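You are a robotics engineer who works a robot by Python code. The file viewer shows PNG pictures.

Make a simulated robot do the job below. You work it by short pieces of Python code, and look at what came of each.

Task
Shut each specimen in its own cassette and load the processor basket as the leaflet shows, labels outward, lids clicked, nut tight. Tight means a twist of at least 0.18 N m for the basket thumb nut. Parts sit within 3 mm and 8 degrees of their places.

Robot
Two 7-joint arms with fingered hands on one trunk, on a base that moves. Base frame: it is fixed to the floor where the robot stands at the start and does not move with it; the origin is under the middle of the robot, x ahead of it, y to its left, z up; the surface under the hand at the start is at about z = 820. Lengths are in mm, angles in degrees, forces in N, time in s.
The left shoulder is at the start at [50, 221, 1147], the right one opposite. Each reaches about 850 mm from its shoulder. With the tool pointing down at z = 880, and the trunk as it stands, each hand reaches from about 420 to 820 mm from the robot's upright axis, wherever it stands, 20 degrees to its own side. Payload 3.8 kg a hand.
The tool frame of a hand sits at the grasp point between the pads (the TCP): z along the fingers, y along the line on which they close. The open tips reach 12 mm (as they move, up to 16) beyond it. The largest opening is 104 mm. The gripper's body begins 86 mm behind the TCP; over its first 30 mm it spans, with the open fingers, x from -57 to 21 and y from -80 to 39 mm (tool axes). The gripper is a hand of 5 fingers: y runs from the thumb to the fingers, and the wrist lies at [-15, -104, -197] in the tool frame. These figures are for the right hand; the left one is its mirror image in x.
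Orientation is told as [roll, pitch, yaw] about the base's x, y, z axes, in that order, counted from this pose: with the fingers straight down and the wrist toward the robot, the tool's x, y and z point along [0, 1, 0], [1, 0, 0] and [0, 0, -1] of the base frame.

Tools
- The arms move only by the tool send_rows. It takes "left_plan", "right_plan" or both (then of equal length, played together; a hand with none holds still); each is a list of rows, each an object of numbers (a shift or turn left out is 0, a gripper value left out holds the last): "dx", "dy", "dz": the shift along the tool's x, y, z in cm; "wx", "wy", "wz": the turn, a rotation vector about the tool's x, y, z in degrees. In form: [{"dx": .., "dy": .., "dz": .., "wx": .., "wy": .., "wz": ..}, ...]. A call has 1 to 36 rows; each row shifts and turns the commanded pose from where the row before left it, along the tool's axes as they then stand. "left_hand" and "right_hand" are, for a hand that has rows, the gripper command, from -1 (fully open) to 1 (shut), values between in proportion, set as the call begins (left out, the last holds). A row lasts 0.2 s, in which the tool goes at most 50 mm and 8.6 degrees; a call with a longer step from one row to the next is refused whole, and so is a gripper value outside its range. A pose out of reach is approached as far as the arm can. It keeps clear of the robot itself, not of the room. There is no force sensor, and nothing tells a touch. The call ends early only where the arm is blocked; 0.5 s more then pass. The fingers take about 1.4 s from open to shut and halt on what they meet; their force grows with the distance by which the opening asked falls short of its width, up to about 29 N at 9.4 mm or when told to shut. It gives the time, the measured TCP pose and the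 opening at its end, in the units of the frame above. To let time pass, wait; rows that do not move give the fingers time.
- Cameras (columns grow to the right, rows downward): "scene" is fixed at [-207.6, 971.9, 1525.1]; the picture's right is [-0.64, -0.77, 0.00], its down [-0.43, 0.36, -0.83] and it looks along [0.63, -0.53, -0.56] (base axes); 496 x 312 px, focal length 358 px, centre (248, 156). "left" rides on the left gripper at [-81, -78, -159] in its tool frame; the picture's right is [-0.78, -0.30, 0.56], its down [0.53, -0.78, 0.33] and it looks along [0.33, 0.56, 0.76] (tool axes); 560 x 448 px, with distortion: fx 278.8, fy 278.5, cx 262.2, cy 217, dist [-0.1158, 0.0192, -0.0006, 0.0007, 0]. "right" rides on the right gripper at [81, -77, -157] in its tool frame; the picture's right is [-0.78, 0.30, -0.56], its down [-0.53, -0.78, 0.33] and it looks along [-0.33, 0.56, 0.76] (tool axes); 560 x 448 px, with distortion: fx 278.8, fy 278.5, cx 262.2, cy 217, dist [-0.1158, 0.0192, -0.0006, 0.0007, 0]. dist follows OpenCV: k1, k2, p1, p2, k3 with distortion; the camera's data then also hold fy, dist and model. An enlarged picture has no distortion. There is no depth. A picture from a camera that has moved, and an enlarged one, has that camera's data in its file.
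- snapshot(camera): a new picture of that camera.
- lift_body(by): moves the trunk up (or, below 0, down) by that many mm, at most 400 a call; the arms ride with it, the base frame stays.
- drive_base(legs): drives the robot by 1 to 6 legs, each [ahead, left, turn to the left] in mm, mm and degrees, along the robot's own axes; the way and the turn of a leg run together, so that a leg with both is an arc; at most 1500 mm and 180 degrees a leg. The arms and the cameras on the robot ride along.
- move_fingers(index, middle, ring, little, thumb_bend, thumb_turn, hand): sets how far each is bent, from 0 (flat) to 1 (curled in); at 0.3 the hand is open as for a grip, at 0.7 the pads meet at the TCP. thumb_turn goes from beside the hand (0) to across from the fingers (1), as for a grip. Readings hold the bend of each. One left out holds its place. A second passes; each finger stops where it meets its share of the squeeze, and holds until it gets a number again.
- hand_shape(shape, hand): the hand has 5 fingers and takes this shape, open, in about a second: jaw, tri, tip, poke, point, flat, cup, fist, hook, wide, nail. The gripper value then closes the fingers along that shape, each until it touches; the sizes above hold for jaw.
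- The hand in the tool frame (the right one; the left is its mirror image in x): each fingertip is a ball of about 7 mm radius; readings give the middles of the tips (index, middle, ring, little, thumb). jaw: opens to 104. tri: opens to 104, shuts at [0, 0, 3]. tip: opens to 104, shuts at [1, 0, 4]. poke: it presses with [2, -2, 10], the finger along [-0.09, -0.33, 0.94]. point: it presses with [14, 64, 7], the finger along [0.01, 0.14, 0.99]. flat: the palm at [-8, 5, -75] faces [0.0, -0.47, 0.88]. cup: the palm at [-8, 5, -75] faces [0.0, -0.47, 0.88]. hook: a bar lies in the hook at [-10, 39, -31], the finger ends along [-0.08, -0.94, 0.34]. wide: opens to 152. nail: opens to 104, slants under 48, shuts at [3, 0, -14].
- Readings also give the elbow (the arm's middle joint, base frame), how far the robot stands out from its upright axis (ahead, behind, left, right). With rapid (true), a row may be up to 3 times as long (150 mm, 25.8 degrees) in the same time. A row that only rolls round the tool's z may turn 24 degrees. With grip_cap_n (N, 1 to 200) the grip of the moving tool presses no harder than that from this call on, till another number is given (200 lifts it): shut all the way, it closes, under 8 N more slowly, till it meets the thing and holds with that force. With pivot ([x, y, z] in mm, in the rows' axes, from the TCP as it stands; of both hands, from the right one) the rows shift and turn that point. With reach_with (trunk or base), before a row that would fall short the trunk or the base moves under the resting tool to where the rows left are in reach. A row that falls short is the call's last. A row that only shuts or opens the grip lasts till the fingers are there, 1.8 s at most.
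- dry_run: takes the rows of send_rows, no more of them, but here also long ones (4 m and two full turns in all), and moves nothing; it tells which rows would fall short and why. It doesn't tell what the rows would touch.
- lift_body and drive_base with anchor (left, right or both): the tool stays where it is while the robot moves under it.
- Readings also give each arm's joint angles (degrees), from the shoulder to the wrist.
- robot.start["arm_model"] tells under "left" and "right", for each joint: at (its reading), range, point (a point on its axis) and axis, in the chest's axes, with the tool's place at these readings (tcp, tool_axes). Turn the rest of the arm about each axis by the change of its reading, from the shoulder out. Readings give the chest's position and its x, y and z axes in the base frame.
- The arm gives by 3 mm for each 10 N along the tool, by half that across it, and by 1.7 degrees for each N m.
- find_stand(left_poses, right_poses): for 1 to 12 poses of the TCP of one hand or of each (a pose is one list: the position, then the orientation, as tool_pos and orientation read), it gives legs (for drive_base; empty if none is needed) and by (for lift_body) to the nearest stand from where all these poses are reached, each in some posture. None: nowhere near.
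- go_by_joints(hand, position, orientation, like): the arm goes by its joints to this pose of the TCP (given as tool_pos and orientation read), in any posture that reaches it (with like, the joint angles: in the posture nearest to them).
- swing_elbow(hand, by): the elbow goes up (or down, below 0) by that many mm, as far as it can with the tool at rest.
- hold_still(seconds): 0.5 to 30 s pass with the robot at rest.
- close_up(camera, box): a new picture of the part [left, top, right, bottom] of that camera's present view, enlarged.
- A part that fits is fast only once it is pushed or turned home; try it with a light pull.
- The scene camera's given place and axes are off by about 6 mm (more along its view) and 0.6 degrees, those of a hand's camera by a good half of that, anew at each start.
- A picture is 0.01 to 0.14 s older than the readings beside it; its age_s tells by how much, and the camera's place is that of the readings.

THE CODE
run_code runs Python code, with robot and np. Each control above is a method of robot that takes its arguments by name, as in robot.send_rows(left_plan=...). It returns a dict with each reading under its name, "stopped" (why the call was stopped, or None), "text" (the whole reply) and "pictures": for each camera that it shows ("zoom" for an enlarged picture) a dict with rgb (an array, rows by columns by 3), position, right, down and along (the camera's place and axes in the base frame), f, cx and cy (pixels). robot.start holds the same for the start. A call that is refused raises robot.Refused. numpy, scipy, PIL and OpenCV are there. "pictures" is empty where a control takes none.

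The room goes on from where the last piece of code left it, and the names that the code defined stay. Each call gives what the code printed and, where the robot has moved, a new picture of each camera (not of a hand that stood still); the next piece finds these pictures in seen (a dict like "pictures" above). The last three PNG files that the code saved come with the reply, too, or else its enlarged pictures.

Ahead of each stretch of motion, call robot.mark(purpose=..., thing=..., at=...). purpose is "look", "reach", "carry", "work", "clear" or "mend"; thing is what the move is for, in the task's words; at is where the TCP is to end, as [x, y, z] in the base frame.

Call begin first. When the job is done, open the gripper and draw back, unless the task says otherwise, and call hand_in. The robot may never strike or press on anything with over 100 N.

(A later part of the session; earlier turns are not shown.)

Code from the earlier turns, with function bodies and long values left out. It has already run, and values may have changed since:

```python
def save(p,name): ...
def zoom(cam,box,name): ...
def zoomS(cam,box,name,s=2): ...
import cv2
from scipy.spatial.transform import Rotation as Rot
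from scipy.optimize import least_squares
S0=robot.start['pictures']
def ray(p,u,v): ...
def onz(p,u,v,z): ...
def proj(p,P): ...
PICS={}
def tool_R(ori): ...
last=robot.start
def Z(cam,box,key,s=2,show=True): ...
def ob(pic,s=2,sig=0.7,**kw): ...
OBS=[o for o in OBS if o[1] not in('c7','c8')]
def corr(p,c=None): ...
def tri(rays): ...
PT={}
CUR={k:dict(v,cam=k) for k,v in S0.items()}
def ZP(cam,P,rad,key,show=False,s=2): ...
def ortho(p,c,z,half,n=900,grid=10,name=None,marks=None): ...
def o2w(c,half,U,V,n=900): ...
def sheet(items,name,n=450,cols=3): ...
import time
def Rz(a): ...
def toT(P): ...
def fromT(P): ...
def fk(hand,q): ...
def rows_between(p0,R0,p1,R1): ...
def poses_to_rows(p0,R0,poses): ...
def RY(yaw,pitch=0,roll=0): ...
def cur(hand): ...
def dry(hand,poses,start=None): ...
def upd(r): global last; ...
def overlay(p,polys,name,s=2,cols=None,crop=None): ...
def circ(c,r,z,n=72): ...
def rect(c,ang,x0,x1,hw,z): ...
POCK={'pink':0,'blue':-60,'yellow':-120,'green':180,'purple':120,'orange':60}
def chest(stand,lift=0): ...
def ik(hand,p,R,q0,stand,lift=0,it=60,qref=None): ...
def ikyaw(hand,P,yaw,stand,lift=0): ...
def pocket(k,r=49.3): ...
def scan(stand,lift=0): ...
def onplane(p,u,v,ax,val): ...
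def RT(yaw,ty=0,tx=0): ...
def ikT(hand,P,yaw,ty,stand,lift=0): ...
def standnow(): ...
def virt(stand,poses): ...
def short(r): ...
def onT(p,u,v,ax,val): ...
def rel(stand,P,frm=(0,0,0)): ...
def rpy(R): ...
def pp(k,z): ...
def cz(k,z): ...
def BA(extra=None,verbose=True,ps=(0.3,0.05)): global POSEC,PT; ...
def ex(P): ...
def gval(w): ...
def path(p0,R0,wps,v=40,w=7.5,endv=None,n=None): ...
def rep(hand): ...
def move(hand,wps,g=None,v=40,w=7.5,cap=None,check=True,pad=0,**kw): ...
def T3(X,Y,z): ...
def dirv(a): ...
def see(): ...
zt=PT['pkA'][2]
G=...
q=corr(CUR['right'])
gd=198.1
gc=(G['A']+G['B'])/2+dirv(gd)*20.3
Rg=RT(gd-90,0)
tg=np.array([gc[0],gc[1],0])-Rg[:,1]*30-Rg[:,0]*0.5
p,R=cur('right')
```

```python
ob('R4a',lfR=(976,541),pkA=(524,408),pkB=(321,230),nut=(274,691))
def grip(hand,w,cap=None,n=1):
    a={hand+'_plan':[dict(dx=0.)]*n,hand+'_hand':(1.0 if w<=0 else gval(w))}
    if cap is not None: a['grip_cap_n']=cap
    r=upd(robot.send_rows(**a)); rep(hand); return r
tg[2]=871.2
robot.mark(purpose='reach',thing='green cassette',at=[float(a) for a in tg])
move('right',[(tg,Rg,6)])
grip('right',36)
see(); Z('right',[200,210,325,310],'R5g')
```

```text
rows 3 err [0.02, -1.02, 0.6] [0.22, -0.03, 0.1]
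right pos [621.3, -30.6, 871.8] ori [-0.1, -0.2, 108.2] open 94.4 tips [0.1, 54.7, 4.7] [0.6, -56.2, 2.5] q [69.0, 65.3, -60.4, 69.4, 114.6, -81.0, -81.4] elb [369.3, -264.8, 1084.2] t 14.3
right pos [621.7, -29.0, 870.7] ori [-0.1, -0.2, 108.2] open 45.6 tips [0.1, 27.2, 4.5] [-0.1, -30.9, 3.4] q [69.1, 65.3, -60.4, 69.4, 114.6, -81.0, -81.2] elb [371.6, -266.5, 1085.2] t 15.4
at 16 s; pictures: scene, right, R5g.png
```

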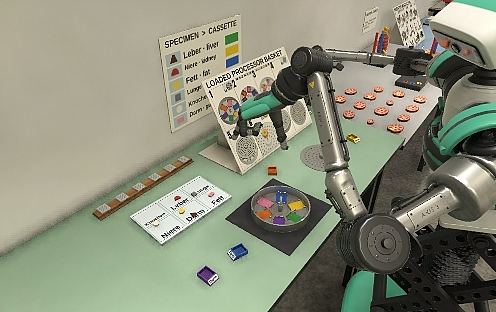

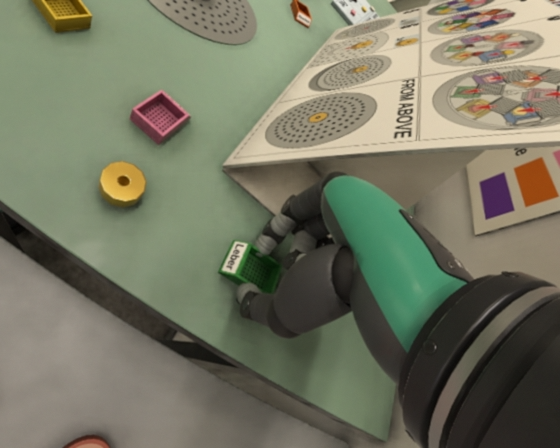

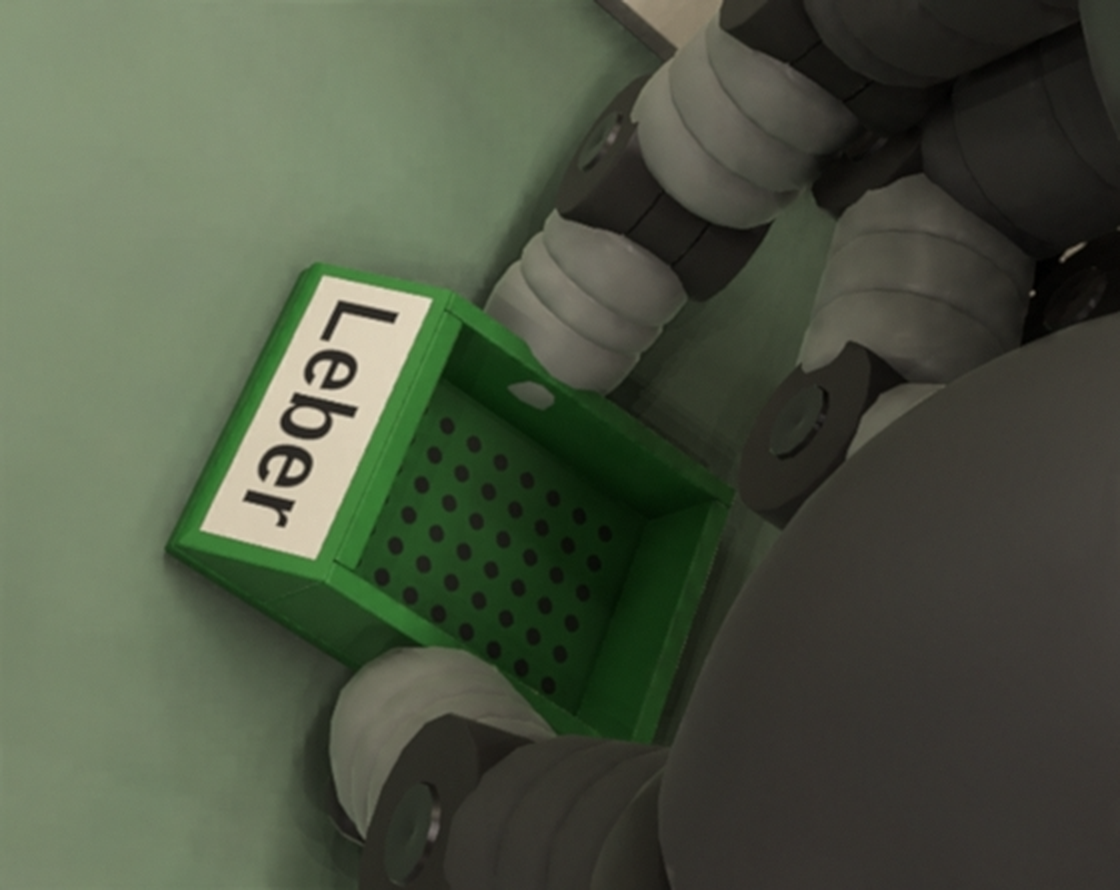

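```python
from scipy.ndimage import map_coordinates, gaussian_filter
def camR(p): return np.array([p['right'],p['down'],p['along']],float).T
MOUNT={}
for h in('left','right'):
    Rt=tool_R(robot.start[h+'_orientation']); MOUNT[h]=(Rt.T@(S0[h]['position']-np.array(robot.start[h+'_tool_pos'])),Rt.T@camR(S0[h]))
    print(MOUNT[h][0],MOUNT[h][1].T.round(3).tolist())
def tcp_of(p):
    t,Rm=MOUNT[p['cam']]; R=Rot.from_matrix(camR(p)@Rm.T).as_matrix(); return np.array(p['position'])-R@t,R
for k in('R1a','R2a','R3g','R4g','R5g','L2bask'): a=tcp_of(PICS[k]); print(k,np.round(a[0]-PICS[k]['tp'],2).tolist(),np.round(rpy(a[1])-PICS[k]['to'],2).tolist())
DIM=dict(W=27.6,B=32.0,L=40.8,H=12.,t=1.9,f=1.6,lw=24.9,l0=0.7,l1=7.6)
def cas_edges(d=None):
    d=d or DIM; w=d['W']/2; x0=-d['L']/2; x1=x0+d['B']; x2=d['L']/2; H=d['H']; t=d['t']; f=d['f']
    up=(0,0,1); sl=np.array([H-f,0,x2-x1]); sl=tuple(sl/np.linalg.norm(sl)); E=[]
    def add(a,b,*n): E.append((np.array(a,float),np.array(b,float),np.array(n,float)))
    for s in(1,-1):
        add((x0,s*w,H),(x1,s*w,H),up); add((x0+t,s*(w-t),H),(x1-t,s*(w-t),H),up)
        add((x1,s*w,H),(x2,s*w,f),sl,(0,s,0)); add((x0,s*w,0),(x2,s*w,0),(0,s,0)); add((x0,s*w,0),(x0,s*w,H),(0,s,0),(-1,0,0))
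    add((x0,-w,H),(x0,w,H),up); add((x0+t,t-w,H),(x0+t,w-t,H),up); add((x1-t,t-w,H),(x1-t,w-t,H),up)
    add((x0,-w,0),(x0,w,0),(-1,0,0)); add((x2,-w,0),(x2,w,0),(1,0,0))
    k=(H-f)/(x2-x1); lw=d['lw']/2; a=(x1+d['l0']+.1,H-k*d['l0']+.1); b=(x1+d['l1']+.1,H-k*d['l1']+.1)
    add((a[0],-lw,a[1]),(a[0],lw,a[1]),sl); add((b[0],-lw,b[1]),(b[0],lw,b[1]),sl)
    for s in(1,-1): add((a[0],s*lw,a[1]),(b[0],s*lw,b[1]),sl)
    return E
def place(E,pos,R): return [(R@a+pos,R@b+pos,n@R.T) for a,b,n in E]
def visible(E,q,m=0.12):
    out=[]
    for i,(a,b,n) in enumerate(E):
        v=q['position']-(a+b)/2; v/=np.linalg.norm(v)
        if (n@v).max()>m: out.append(i)
    return out
def prep(p,sig=0.8):
    key='_g%s'%sig
    if key not in p: p[key]=gaussian_filter(np.sqrt(p['rgb'].astype(np.float32)*255+200),(sig,sig,0))
    return p[key]
def samples(E,vis,step=1.0):
    I=[];T=[]
    for i in vis:
        L=np.linalg.norm(E[i][1]-E[i][0]); n=max(1,int(L/step)); I+=[i]*n; T+=list((np.arange(n)+.5)/n*0.86+0.07)
    return np.array(I),np.array(T)
def spts(E,I,T):
    A=np.array([e[0] for e in E])[I]; B=np.array([e[1] for e in E])[I]; return A+(B-A)*T[:,None],B-A
def profile(p,q,P,D,offs,sig=0.8):
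    uv=proj(q,P); t=proj(q,P+D*0.01)-uv; t/=np.linalg.norm(t,axis=1)[:,None]+1e-9; n=np.stack([-t[:,1],t[:,0]],1)
    g=prep(p,sig); H,W=g.shape[:2]; acc=0
    for a in(-1.5,0,1.5):
        xy=(uv+t*a)[:,None,:]+n[:,None,:]*offs[None,:,None]-0.5
        acc=acc+cv2.remap(g,xy[...,0].astype(np.float32),xy[...,1].astype(np.float32),cv2.INTER_LINEAR,borderMode=cv2.BORDER_REPLICATE)
    gr=np.linalg.norm(np.gradient(acc/3,offs,axis=1),axis=2)
    ok=(uv[:,0]>3)&(uv[:,0]<W-3)&(uv[:,1]>3)&(uv[:,1]<H-3)
    return uv,n,gr*ok[:,None]
def efit(pics,model,x0,prior=None,ranges=(1.2,0.8,0.5,0.4),step=1.0,thr=1.5,cals=None):
    x=np.array(x0,float); x0=x.copy()
    for rg in ranges:
        E=model(x); data=[]
        for k,p in enumerate(pics):
            q=corr(p,cals(x,p) if cals else None); Ek=E[k] if isinstance(E,dict) else E
            I,T=samples(Ek,visible(Ek,q),step); P,D=spts(Ek,I,T); s=q['f']/np.linalg.norm(P.mean(0)-q['position']); r=max(rg*s,1.5)
            offs=np.arange(-np.ceil(r*1.5),np.ceil(r*1.5)+.01,0.25); uv,n,gr=profile(p,q,P,D,offs)
            pk=np.zeros_like(gr,bool); pk[:,1:-1]=(gr[:,1:-1]>=gr[:,:-2])&(gr[:,1:-1]>gr[:,2:])
            sc=np.sqrt(gr)*pk*np.exp(-0.5*(offs/r*1.2)**2); j=sc.argmax(1); gv=gr[np.arange(len(j)),j]; ok=(gv>thr)&(sc.max(1)>0)
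            data.append((p,I[ok],T[ok],(uv+n*offs[j][:,None])[ok],n[ok],np.minimum(gv[ok]/6,1)**.5,s))
        def f(x):
            E=model(x); out=[]
            for k,(p,I,T,uv,n,w,s) in enumerate(data):
                if len(I)==0: continue
                P,_=spts(E[k] if isinstance(E,dict) else E,I,T); out.append(((proj(corr(p,cals(x,p) if cals else None),P)-uv)*n).sum(1)*w/max(0.5,s*rg/5))
            if prior is not None: out.append((x-x0)/np.array(prior))
            return np.concatenate(out)
        s_=least_squares(f,x,loss='cauchy',f_scale=1.0,max_nfev=12,diff_step=None); x=s_.x
    return x,(len(s_.fun),float(np.mean(np.abs(s_.fun)<1)))
def esearch(p,model,x0,deltas,step=2.0):
    q=corr(p); best=[]
    E=model(np.array(x0,float)); I,T=samples(E,visible(E,q),step)
    for d in deltas:
        x=np.array(x0,float)+d; P,D=spts(model(x),I,T); uv,n,gr=profile(p,q,P,D,np.array([-1.,0,1.]),1.5)
        best.append(np.sqrt(gr[:,1]).mean())
    return np.array(x0,float)+deltas[int(np.argmax(best))]
def grid(*axes): return np.stack(np.meshgrid(*axes,indexing='ij'),-1).reshape(-1,len(axes))
def showE(p,E,name,s=2,crop=None,extra=[]):
    q=corr(p); overlay(p,[[E[i][0],E[i][1]] for i in visible(E,q)]+extra,name,s=s,crop=crop)
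# joint fit of dims on pink, several views
def mdl(x):
    d=dict(DIM); d.update(dict(zip(['W','B','L','H','t','f','lw','l0','l1'],x[4:13])))
    return place(cas_edges(d),x[:3],Rz(x[3]))
pc=(PT['pkA']+PT['pkB'])/2+dirv(100.5)*20.3
x0=[pc[0],pc[1],856.4,100.5]+[DIM[k] for k in['W','B','L','H','t','f','lw','l0','l1']]
t=time.time(); x,info=efit([PICS[k] for k in('R0a','R1a','R2a','R3a','R4a','L0a')],mdl,x0,prior=[3,3,3,3]+[1]*9); print(np.round(x,2).tolist(),info,time.time()-t)
x0=[611.5,-1.2,856.4,198.1]+list(x[4:]); x2,info=efit([PICS[k] for k in('R3g','R4g')],mdl,x0,prior=[3,3,.01,3]+[1]*9); print(np.round(x2,2).tolist(),info)
showE(PICS['R4a'],mdl(x),'o1.png',crop=(250,50,760,500)); showE(PICS['R3g'],mdl(x2),'o2.png')
```

```text
[ -81.4  -77.4 -160.8] [[-0.775, -0.299, 0.556], [0.537, -0.776, 0.33], [0.333, 0.555, 0.763]]
[  80.2  -77.  -157.8] [[-0.776, 0.299, -0.555], [-0.536, -0.777, 0.331], [-0.333, 0.554, 0.763]]
R1a [0.06, -0.81, -1.17] [-0.04, -0.22, -0.04]
R2a [0.09, -0.53, -0.85] [0.04, -0.23, -0.06]
R3g [-1.62, 0.59, -2.07] [-0.11, -0.03, -0.08]
R4g [0.88, -1.69, -1.13] [-0.17, 0.03, -0.03]
R5g [-0.86, -0.89, -0.48] [-0.14, 0.11, 0.01]
L2bask [1.19, -0.74, -1.18] [0.01, -0.21, 0.16]
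[489.47, 0.99, 856.52, 99.4, 27.48, 31.96, 40.94, 11.67, 1.96, 1.32, 24.61, 0.95, 7.74] (1701, 0.5549676660787772) 1.0471959114074707
[611.38, -3.28, 858.71, 197.83, 26.84, 31.26, 39.68, 12.7, 1.88, 3.65, 24.81, 0.94, 7.89] (693, 0.683982683982684)
at 16 s; pictures: o1.png, o2.png
```

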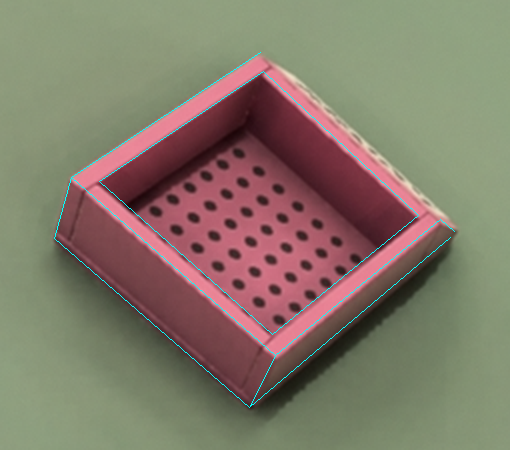

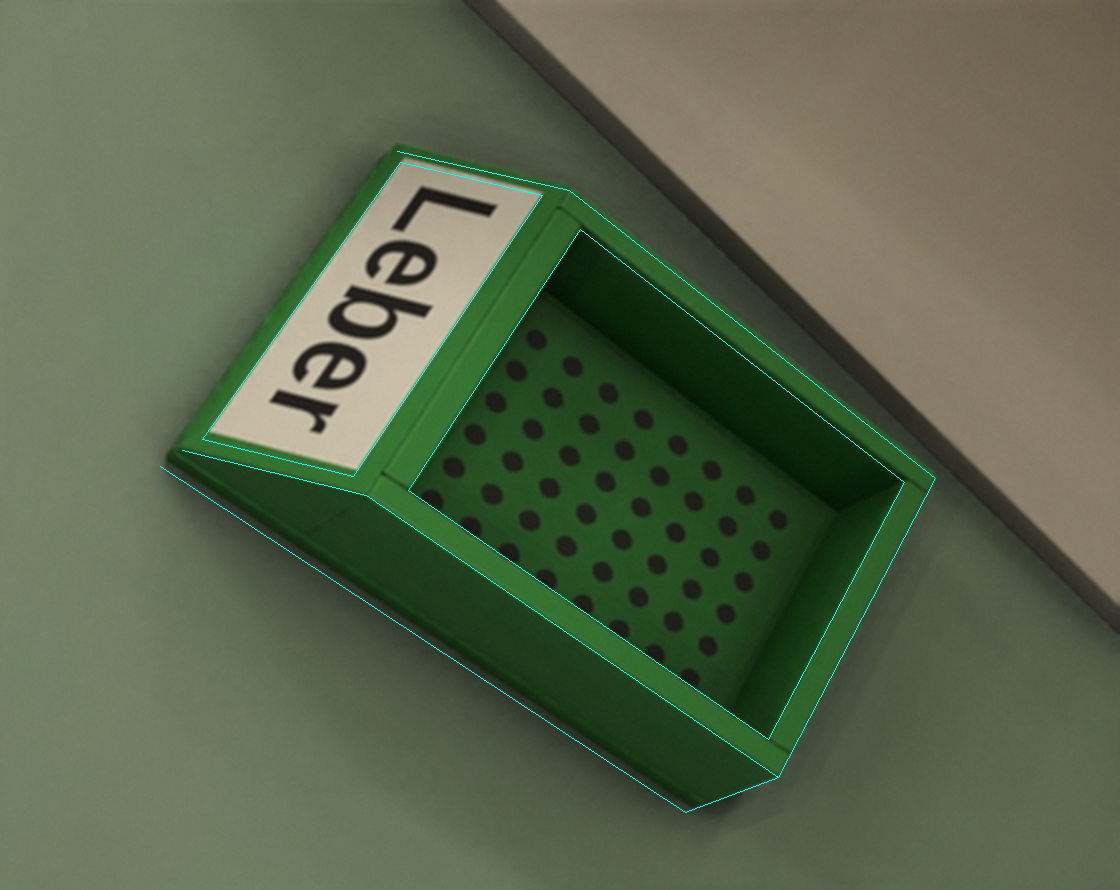

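```python
def dots_model(cx,z,pitch=3.0):
    return np.array([(cx+(i-3.5)*pitch,(j-3)*pitch,z) for i in range(8) for j in range(7)])
def find_dots(p,rmm=0.7,dist=None):
    s=p['f']/dist; r=rmm*s
    g=np.log(p['rgb'].astype(np.float32).sum(2)+30)
    d=gaussian_filter(g,r*1.6)-gaussian_filter(g,r*0.65)
    from scipy.ndimage import maximum_filter
    m=(d==maximum_filter(d,int(r*2)|1))&(d>0.05); out=[]; R=int(np.ceil(r*1.9)); H,W=g.shape
    yy,xx=np.mgrid[-R:R+1,-R:R+1]; rr=np.hypot(xx,yy); gs=gaussian_filter(g,0.5)
    for y,x in zip(*np.nonzero(m)):
        if y<R or x<R or y>=H-R or x>=W-R: continue
        w=gs[y-R:y+R+1,x-R:x+R+1]; ring=w[(rr>r*1.45)&(rr<=R)]; c=w[R,R]; dep=np.median(ring)-c
        if dep<0.15 or np.percentile(ring,3)<c+0.55*dep or np.percentile(ring,95)>c+1.7*dep: continue
        wt=np.clip((np.median(ring)-w)/dep-0.25,0,0.6)*(rr<=R)
        out.append((x+(wt*xx).sum()/wt.sum()+.5,y+(wt*yy).sum()/wt.sum()+.5))
    return np.array(out).reshape(-1,2)
def dfit(p,pts,x0,prior,tol=1.2):
    q=corr(p); x=np.array(x0,float); x0=x.copy(); P=pts(x); dist=(P.mean(0)-q['position'])@q['along']; s=q['f']/dist
    D=find_dots(p,dist=dist)
    if len(D)<6: return x,(0,9)
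    for tl in(tol,0.6,0.3):
        uv=proj(q,pts(x)); dd=np.linalg.norm(uv[:,None]-D[None],axis=2); j=dd.argmin(1); ok=dd.min(1)<tl*s
        if ok.sum()<6: return x,(int(ok.sum()),9)
        r=least_squares(lambda x:np.concatenate([((proj(q,pts(x)[ok])-D[j[ok]])/0.15).ravel(),(x-x0)/np.array(prior)]),x,loss='soft_l1'); x=r.x
    return x,(int(ok.sum()),round(float(np.std(r.fun[:2*ok.sum()])*0.15),2))
DIM.update(W=27.6,B=32.,L=41.,H=11.8,t=1.95,f=1.4,lw=24.7,l0=0.9,l1=7.7,zf=1.5)
for k,x0 in dict(R3g=[611.5,-1.2,198.1],R4g=[611.5,-1.2,198.1],R4a=[489.5,1,99.4],R2a=[489.5,1,99.4],R0a=[489.5,1,99.4],L0a=[489.5,1,99.4]).items():
    p=PICS[k]
    x,i1=efit([p],lambda x:place(cas_edges(),[x[0],x[1],856.5],Rz(x[2])),x0)
    xd,i2=dfit(p,lambda x:dots_model(-4.5,1.5)@Rz(x[3]).T+x[:3],[x[0],x[1],856.5,x[2]],[5,5,5,5])
    def m2(y):
        d=dict(DIM); d.update(dict(zip(['W','B','L','H','t','f','lw','l0','l1'],y[1:10])))
        return place(cas_edges(d),xd[:3]+Rz(xd[3])@np.array([(y[3]-y[2])/2-4.5,0,y[0]]),Rz(xd[3]))
    y,i3=efit([p],m2,[0]+[DIM[k] for k in['W','B','L','H','t','f','lw','l0','l1']],prior=[.5]*10,ranges=(.6,.4,.3))
    print(k,np.round(x,2).tolist(),i1,np.round(xd,2).tolist(),i2,np.round(y,2).tolist(),i3)
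```

```text
R3g [611.3, -1.2, 197.82] (335, 0.5432835820895522) [611.56, -1.43, 856.62, 197.86] (36, 0.05) [0.52, 27.63, 32.12, 42.04, 11.67, 1.87, 1.69, 24.6, 1.05, 8.16] (344, 0.8081395348837209)
R4g [612.14, -1.45, 197.69] (363, 0.6060606060606061) [612.14, -2.51, 857.83, 197.84] (35, 0.1) [0.66, 27.71, 33.41, 41.92, 11.58, 2.06, 2.47, 24.85, 0.67, 7.68] (366, 0.7950819672131147)
R4a [489.86, 0.59, 99.14] (296, 0.597972972972973) [489.3, 0.54, 856.82, 99.28] (37, 0.06) [-0.38, 26.96, 31.73, 41.18, 11.64, 1.88, 1.56, 24.7, 0.9, 7.7] (244, 0.7827868852459017)
R2a [489.32, 1.03, 99.28] (335, 0.5940298507462687) [488.86, 0.97, 856.78, 99.34] (49, 0.06) [-0.3, 26.89, 31.79, 41.11, 11.55, 1.92, 1.48, 23.64, 1.63, 7.16] (295, 0.8338983050847457)
R0a [489.54, 1.23, 99.4] (320, 0.559375) [488.83, 0.9, 858.38, 99.38] (48, 0.06) [1.34, 27.71, 32.11, 41.14, 11.66, 1.91, 2.44, 24.92, 0.63, 7.81] (349, 0.8911174785100286)
L0a [489.2, 1.0, 99.41] (276, 0.6268115942028986) [488.52, 1.08, 857.49, 99.29] (14, 0.02) [-0.19, 27.14, 31.83, 40.91, 11.49, 1.85, 1.42, 23.89, 0.99, 7.87] (229, 0.7816593886462883)
at 16 s; pictures: none, as the robot has not moved
```

```python
def cas_fit(p,pos,ang,search=3.0,R0=None,free=False,name=None,asr=6,s=2):
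    R0=np.eye(3) if R0 is None else R0
    m3=lambda x:place(cas_edges(),np.array([x[0],x[1],pos[2]]),Rz(x[2])@R0)
    x=np.array([pos[0],pos[1],ang],float)
    if search: x=esearch(p,m3,x,grid(np.arange(-search,search+.01,.5),np.arange(-search,search+.01,.5),np.arange(-asr,asr+.01,2.)))
    x,i1=efit([p],m3,x,ranges=(.8,.5))
    Rf=lambda y:Rz(y[3])@Rot.from_euler('xy',y[4:6],degrees=True).as_matrix()@R0
    y,i2=dfit(p,lambda y:dots_model(-4.5,1.5)@Rf(y).T+y[:3],[x[0],x[1],pos[2],x[2],0,0],[5,5,5,5]+[5 if free else .02]*2)
    print('edge',np.round(x,2).tolist(),i1,'dots',np.round(y,2).tolist(),i2)
    if name:
        E=place(cas_edges(),y[:3],Rf(y)); uv=proj(corr(p),np.array([e[0] for e in E]))*s; l,t=uv.min(0)-90; r,b=uv.max(0)+90
        showE(p,E,name,s=s,crop=(int(max(l,0)),int(max(t,0)),int(min(r,560*s)),int(min(b,448*s))))
    return y[:3],Rf(y)
DIM.update(W=27.5,H=11.7,f=1.5)
p=PICS['R5g']; tp,tR=tcp_of(p)
P,R=cas_fit(p,np.array([*(tp+tR[:,1]*7)[:2],856.6]),198,search=5,name='o1.png',free=True)
print('in tool',tR.T@(P-tp))
P,R=cas_fit(PICS['R3g'],np.array([611.5,-1.2,856.6]),198,search=0,name='o2.png',free=True)
```

```text
edge [617.31, -28.65, 196.11] (309, 0.47249190938511326) dots [617.16, -28.36, 857.26, 195.26, 0.26, 0.3] (35, 0.12)
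in tool [ 3.1  2.6 13. ]
edge [611.32, -1.27, 197.77] (338, 0.5473372781065089) dots [611.57, -1.4, 856.56, 197.82, 0.0, 0.1] (36, 0.05)
at 16 s; pictures: o1.png, o2.png
```

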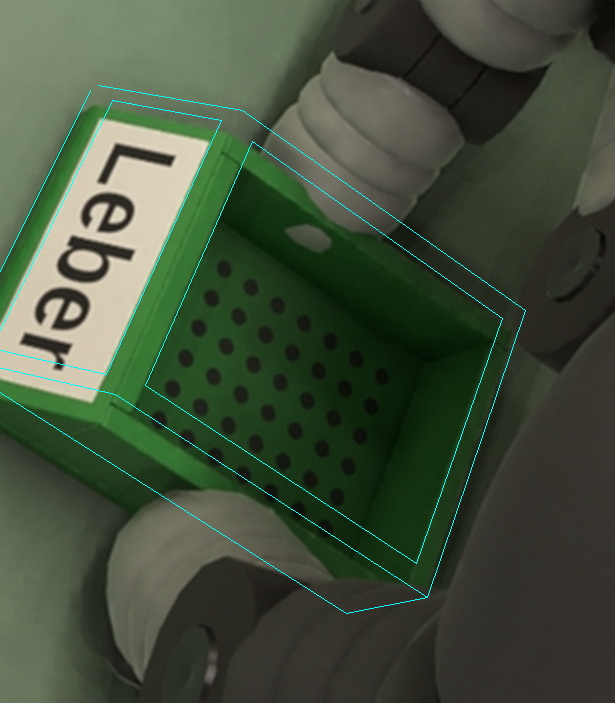

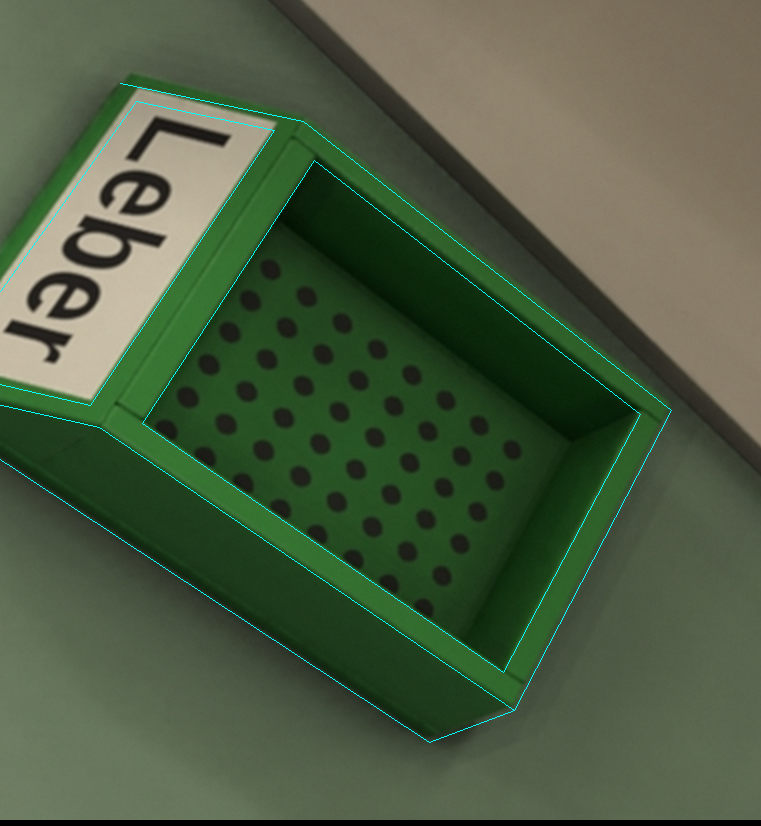

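```python
DIM.update(f=2.7,l0=0.8,l1=7.9)
def escore(p,E):
    q=corr(p); I,T=samples(E,visible(E,q),1.0); P,D=spts(E,I,T); uv,n,gr=profile(p,q,P,D,np.arange(-2,2.1,.5))
    return np.sqrt(gr.max(1)).mean()
def cas_fit(p,pos,R0,search=3.0,free=False,name=None,asr=6,s=2,quiet=False):
    pos=np.array(pos,float)
    m3=lambda x:place(cas_edges(),pos+R0@np.array([x[0],x[1],0]),R0@Rz(x[2]))
    x=np.zeros(3)
    if search: x=esearch(p,m3,x,grid(np.arange(-search,search+.01,.5),np.arange(-search,search+.01,.5),np.arange(-asr,asr+.01,2.)))
    x,i1=efit([p],m3,x,ranges=(.8,.5))
    Rf=lambda y:R0@Rz(y[3])@Rot.from_euler('xy',y[4:6],degrees=True).as_matrix()
    pts=lambda y:dots_model(-4.5,1.5)@Rf(y).T+y[:3]; pr=[5,5,5,5]+[5 if free else .02]*2
    y,i2=dfit(p,pts,[*(pos+R0@np.array([x[0],x[1],0])),x[2],0,0],pr,tol=1.5)
    c=[]
    for i in range(-2,3):
        for j in range(-2,3):
            y2=y.copy(); y2[:3]+=Rf(y)@np.array([3*i,3*j,0]); c.append((escore(p,place(cas_edges(),y2[:3],Rf(y2))),y2))
    c.sort(key=lambda a:-a[0]); y,i2=dfit(p,pts,c[0][1],pr,tol=.6)
    if not quiet: print('cas',np.round(y[:3],2).tolist(),np.round(Rot.from_matrix(Rf(y)).as_euler('xyz',degrees=True),2).tolist(),i2,'score',round(c[0][0],2),round(c[1][0],2))
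    if name: showC(p,place(cas_edges(),y[:3],Rf(y)),name,s)
    return y[:3],Rf(y)
def showC(p,E,name,s=2,m=70):
    uv=proj(corr(p),np.array([e[0] for e in E]+[e[1] for e in E]))*s; l,t=uv.min(0)-m; r,b=uv.max(0)+m; H,W=p['rgb'].shape[:2]
    showE(p,E,name,s=s,crop=(int(max(l,0)),int(max(t,0)),int(min(r,W*s)),int(min(b,H*s))))
HB={'right':[195,215,320,315],'left':[205,215,330,315]}
robot.mark(purpose='reach',thing='green cassette',at=[float(a) for a in tg])
grip('right',0,cap=10)
see(); p=Z('right',HB['right'],'R6g',show=False); tp,tR=tcp_of(p)
P,R=cas_fit(p,[*(tp+tR[:,0]*3)[:2],856.8],Rz(196),search=4,name='o1.png',free=True); print('in tool',tR.T@(P-tp),tp)
```

```text
right pos [621.3, -29.1, 870.6] ori [0.0, -0.1, 108.2] open 29.8 tips [0.6, 17.6, 3.4] [-0.4, -20.4, 2.0] q [69.0, 65.3, -60.4, 69.4, 114.5, -81.0, -81.3] elb [371.6, -266.5, 1085.2] t 16.3
cas [618.82, -30.43, 857.15] [-0.32, 0.32, -164.47] (35, 0.12) score 4.1 3.16
in tool [ 2.3 -0.3 13.6] [620.9 -29.5 870.7]
at 16 s; pictures: scene, right, o1.png
```

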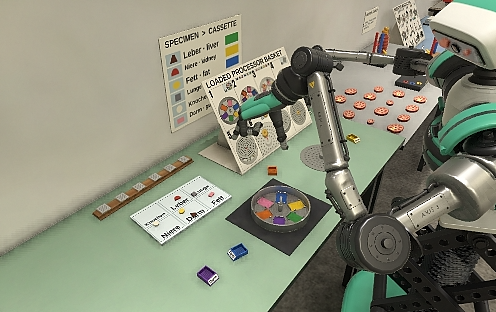

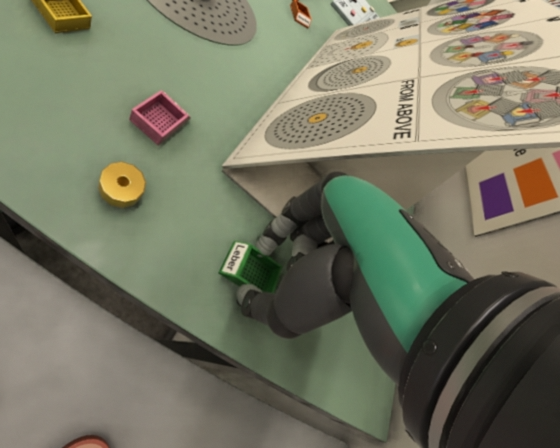

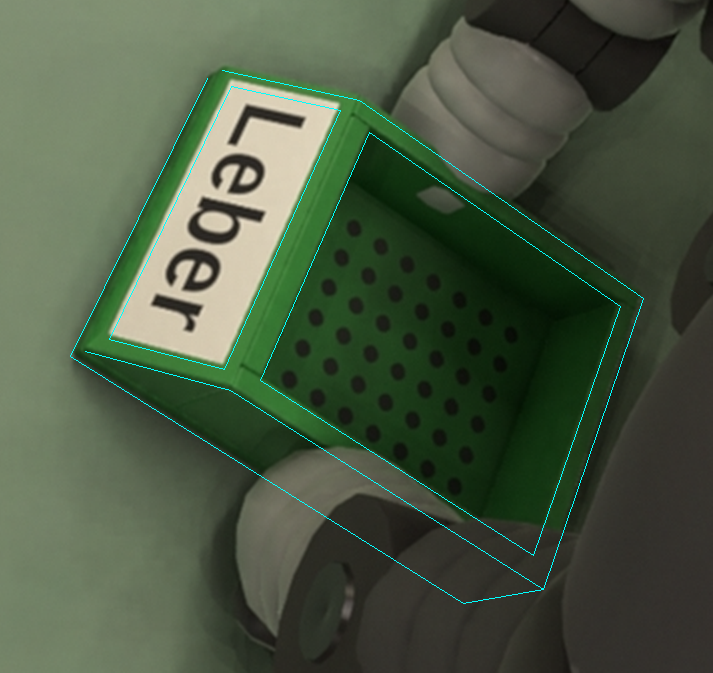

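```python
INH={}
def inhand(p,P,R): tp,tR=tcp_of(p); return tR.T@(P-tp),tR.T@R
INH['right']=inhand(p,P,R)
# basket from the pocket corners
PAT=dict(r0=29.,r1=70.6,hw=14.35)
def patch_pts(x,k,d=PAT):
    R=Rz(x[3]+POCK[k]); return {n:np.array(x[:3])+R@np.array([a,b,0]) for n,(a,b) in dict(il=(d['r0'],d['hw']),ir=(d['r0'],-d['hw']),ol=(d['r1'],d['hw']),**{'or':(d['r1'],-d['hw'])}).items()}
def fb(x):
    d=dict(r0=x[4],r1=x[5],hw=x[6]); out=[]
    for o in OBS:
        if o[1][-3:] in('_ol','_or','_il','_ir'):
            k,n=o[1].split('_'); out+=list(proj(corr(PICS[o[0]]),patch_pts(x,k,d)[n])[0]-o[2:4])
    return np.array(out)
s=least_squares(fb,[277.3,451,864.5,11.5,29,70.6,14.35]); print(np.round(s.x,2).tolist(),s.fun.std())
BK=s.x[:4].copy(); PAT.update(r0=s.x[4],r1=s.x[5],hw=s.x[6])
def pocket_pose(k,B=None):
    B=BK if B is None else B; R=Rz(B[3]+POCK[k]); return B[:3]+R@np.array([(PAT['r0']+PAT['r1'])/2,0,0]),R
def tool_for(hand,P,R): t,Ro=INH[hand]; tR=R@Ro.T; return P-tR@t,tR
Pg,Rp=pocket_pose('green'); tp2,tR2=tool_for('right',Pg,Rp); print(tp2,rpy(tR2))
p0,R0=cur('right')
robot.mark(purpose='carry',thing='green cassette',at=[float(a) for a in tp2])
move('right',[(p0+np.array([2,-6,22]),R0,15),(T3(530,-165,935),R0,35),(T3(440,-90,960),R0),(T3(330,250,960),tR2),(tp2+[0,0,55],tR2),(tp2+[0,0,12],tR2,20)])
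see(); Z('right',[170,190,350,334],'R7g'); Z('scene',[240,170,323,222],'S7g')
```

```text
[277.82, 450.98, 864.39, 11.68, 28.02, 69.69, 14.41] 0.46008016635779164
[232.2 442.  877.9] [  0.    0.2 104.4]
rows 23 err [1.52, 0.01, -2.14] [-0.25, -0.22, -0.19]
right pos [233.7, 442.0, 887.8] ori [-0.1, 0.5, 104.2] open 26.1 tips [0.0, 18.1, 2.7] [-1.3, -20.5, 2.5] q [79.0, 4.4, -80.3, 89.9, 65.2, -61.5, 8.7] elb [368.4, 31.9, 1050.9] t 21.4
at 21 s; pictures: scene, right, R7g.png, S7g.png
```

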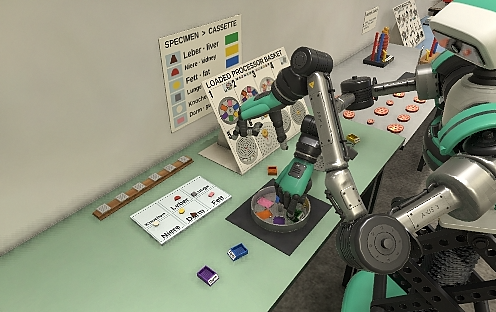

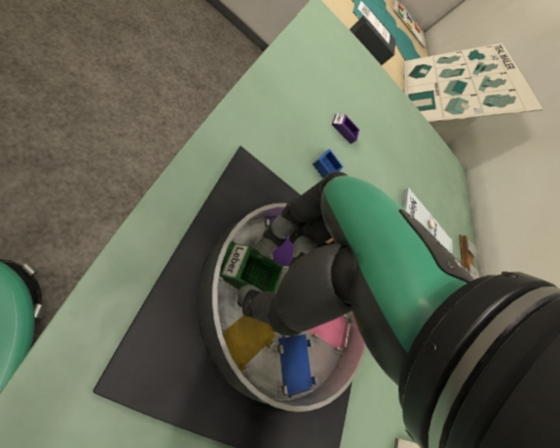

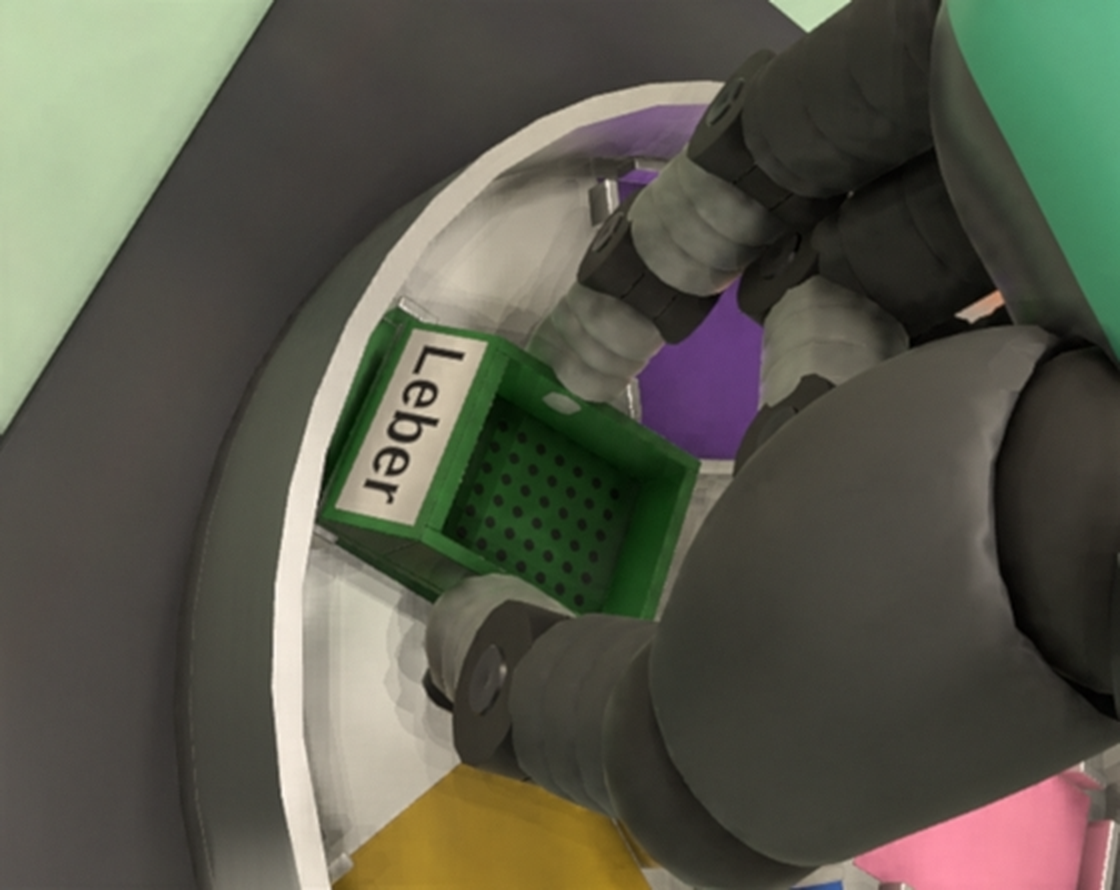

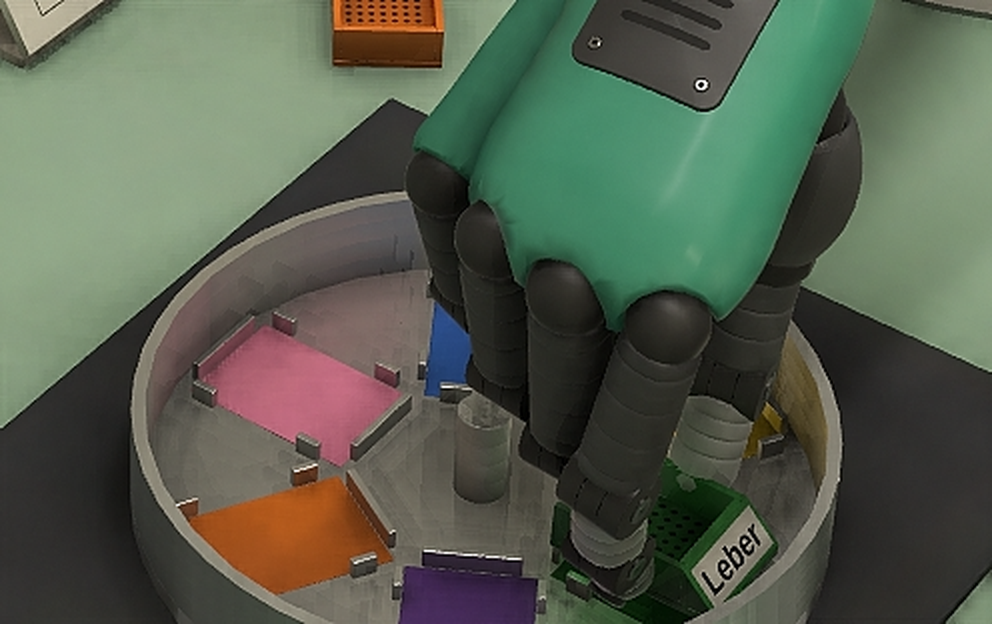

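```python
BD=dict(Ro=77.6,Ri=75.4,h=22.)
def bask_edges(x,d=None,skip=(),rim=True):
    d=d or BD; E=[]; up=np.array([[0,0,1.]]); c=np.array(x[:3])
    r0,r1,hw=PAT['r0'],PAT['r1'],PAT['hw']
    for k,a in POCK.items():
        if k in skip: continue
        R=Rz(x[3]+a); f=lambda u,v:c+R@np.array([u,v,0])
        for s in(1,-1):
            E.append((f(r0+10,s*hw),f(r1-9,s*hw),up))
            E.append((f(r0,s*hw),f(r0,-s*0),np.array([R[:,0]*0.9+up[0]*0.1])))
            E.append((f(r1,s*hw),f(r1,-s*0),np.array([-R[:,0]*0.9+up[0]*0.1])))
    if rim:
        for r in(d['Ro'],d['Ri']):
            C=circ(c,r,c[2]+d['h'],90); E+=[(C[i],C[i+1],up) for i in range(90)]
    return E
for k in('L2bask','Sb2'):
    x,info=efit([PICS[k]],lambda x:bask_edges([x[0],x[1],BK[2],x[2]],dict(Ro=x[3],Ri=x[4],h=x[5])),[BK[0],BK[1],BK[3],77.6,75.4,22],ranges=(1.5,1,.6,.5)); print(k,np.round(x,2).tolist(),info)
    showE(PICS[k],bask_edges([x[0],x[1],BK[2],x[2]],dict(Ro=x[3],Ri=x[4],h=x[5])),'o_%s.png'%k)
p=Z('right',[185,200,375,420],'R7b',show=True)
```

```text
L2bask [277.88, 451.07, 11.74, 77.81, 74.54, 21.95] (1360, 0.8926470588235295)
Sb2 [277.68, 450.8, 11.62, 77.87, 74.69, 21.68] (1326, 0.8906485671191554)
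at 21 s; pictures: o_L2bask.png, o_Sb2.png, R7b.png
```

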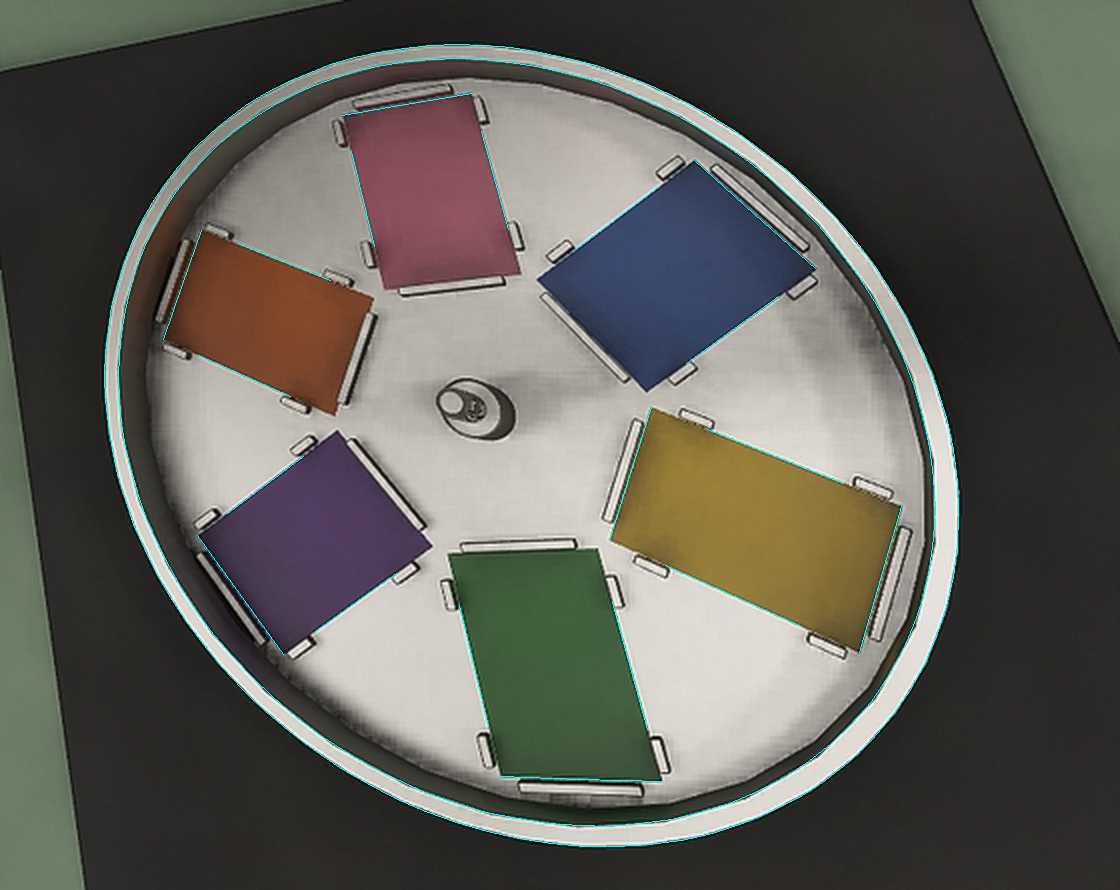

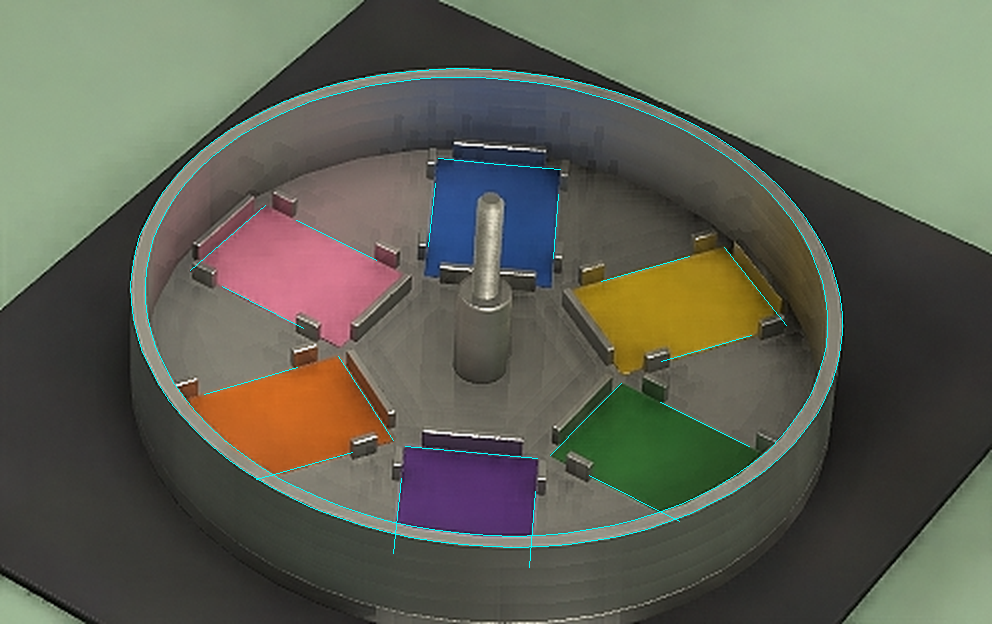

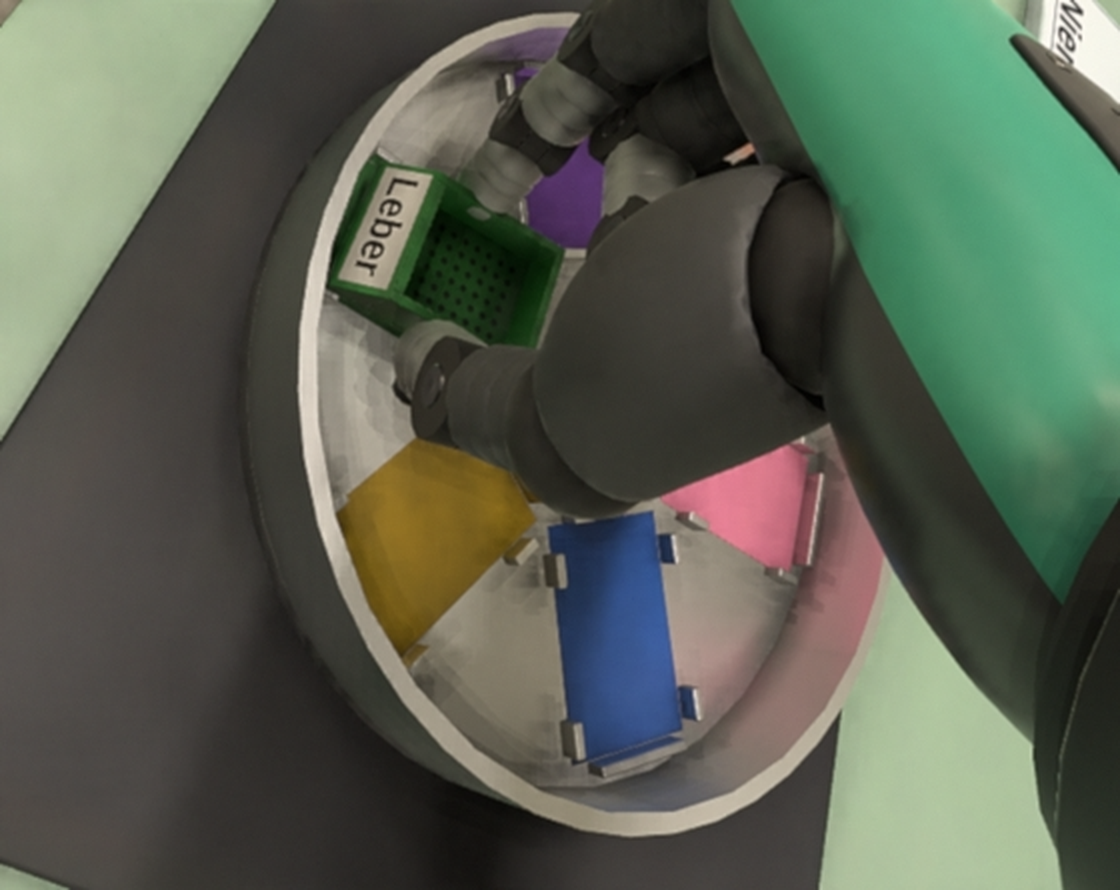

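```python
BD.update(Ro=77.85,Ri=74.6,h=21.9); BK=np.array([277.8,450.95,864.4,11.68])
def bask_fit(pics,skip=(),name=None,B0=None,search=3):
    B0=BK if B0 is None else B0; x=B0.copy()
    if search: x=esearch(pics[0],lambda x:bask_edges(x,skip=skip),B0,grid(np.arange(-search,search+.1,1),np.arange(-search,search+.1,1),[0],[0]),step=3)
    x,info=efit(pics,lambda x:bask_edges(x,skip=skip),x,prior=[3,3,3,1],ranges=(1.2,.8,.5,.4),step=1.0)
    print('basket',np.round(x,2).tolist(),info)
    if name: showE(pics[0],bask_edges(x,skip=skip),name)
    return x
def held_fit(hand,p,search=2,name=None):
    tp,tR=tcp_of(p); t,Ro=INH[hand]
    P,R=cas_fit(p,tp+tR@t,tR@Ro,search=search,free=True,name=name,asr=4); INH[hand]=inhand(p,P,R)
    print('in tool',np.round(INH[hand][0],2).tolist(),np.round(Rot.from_matrix(INH[hand][1]).as_euler('xyz',degrees=True),2).tolist()); return P,R
def rel_to(k,B,P,R):
    Pp,Rp=pocket_pose(k,B); print('rel to pocket',np.round(Rp.T@(P-Pp),2).tolist(),np.round(Rot.from_matrix(Rp.T@R).as_euler('xyz',degrees=True),2).tolist())
B=bask_fit([PICS['R7b'],PICS['R7g']],skip=('green','orange'),name='o1.png')
p=Z('right',HB['right'],'R7h',show=False); P,R=held_fit('right',p,name='o2.png'); rel_to('green',B,P,R); print(tcp_of(p)[0])
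Bs=bask_fit([PICS['S7g']],skip=('green','yellow'),search=0)
showC(PICS['S7g'],place(cas_edges(),P-B[:3]+Bs[:3],R),'o3.png',s=4)
```

```text
basket [277.85, 452.22, 864.8, 11.84] (1503, 0.7005988023952096)
cas [233.29, 441.11, 871.25] [0.38, 2.19, -166.54] (25, 0.12) score 4.35 3.55
in tool [0.93, -0.63, 14.58] [-179.93, -1.91, 0.84]
rel to pocket [-2.97, 1.72, 6.45] [0.38, 2.19, 1.62]
[233.9 442.  885.8]
basket [277.53, 450.98, 864.45, 11.6] (833, 0.8631452581032413)
at 21 s; pictures: o1.png, o2.png, o3.png
```

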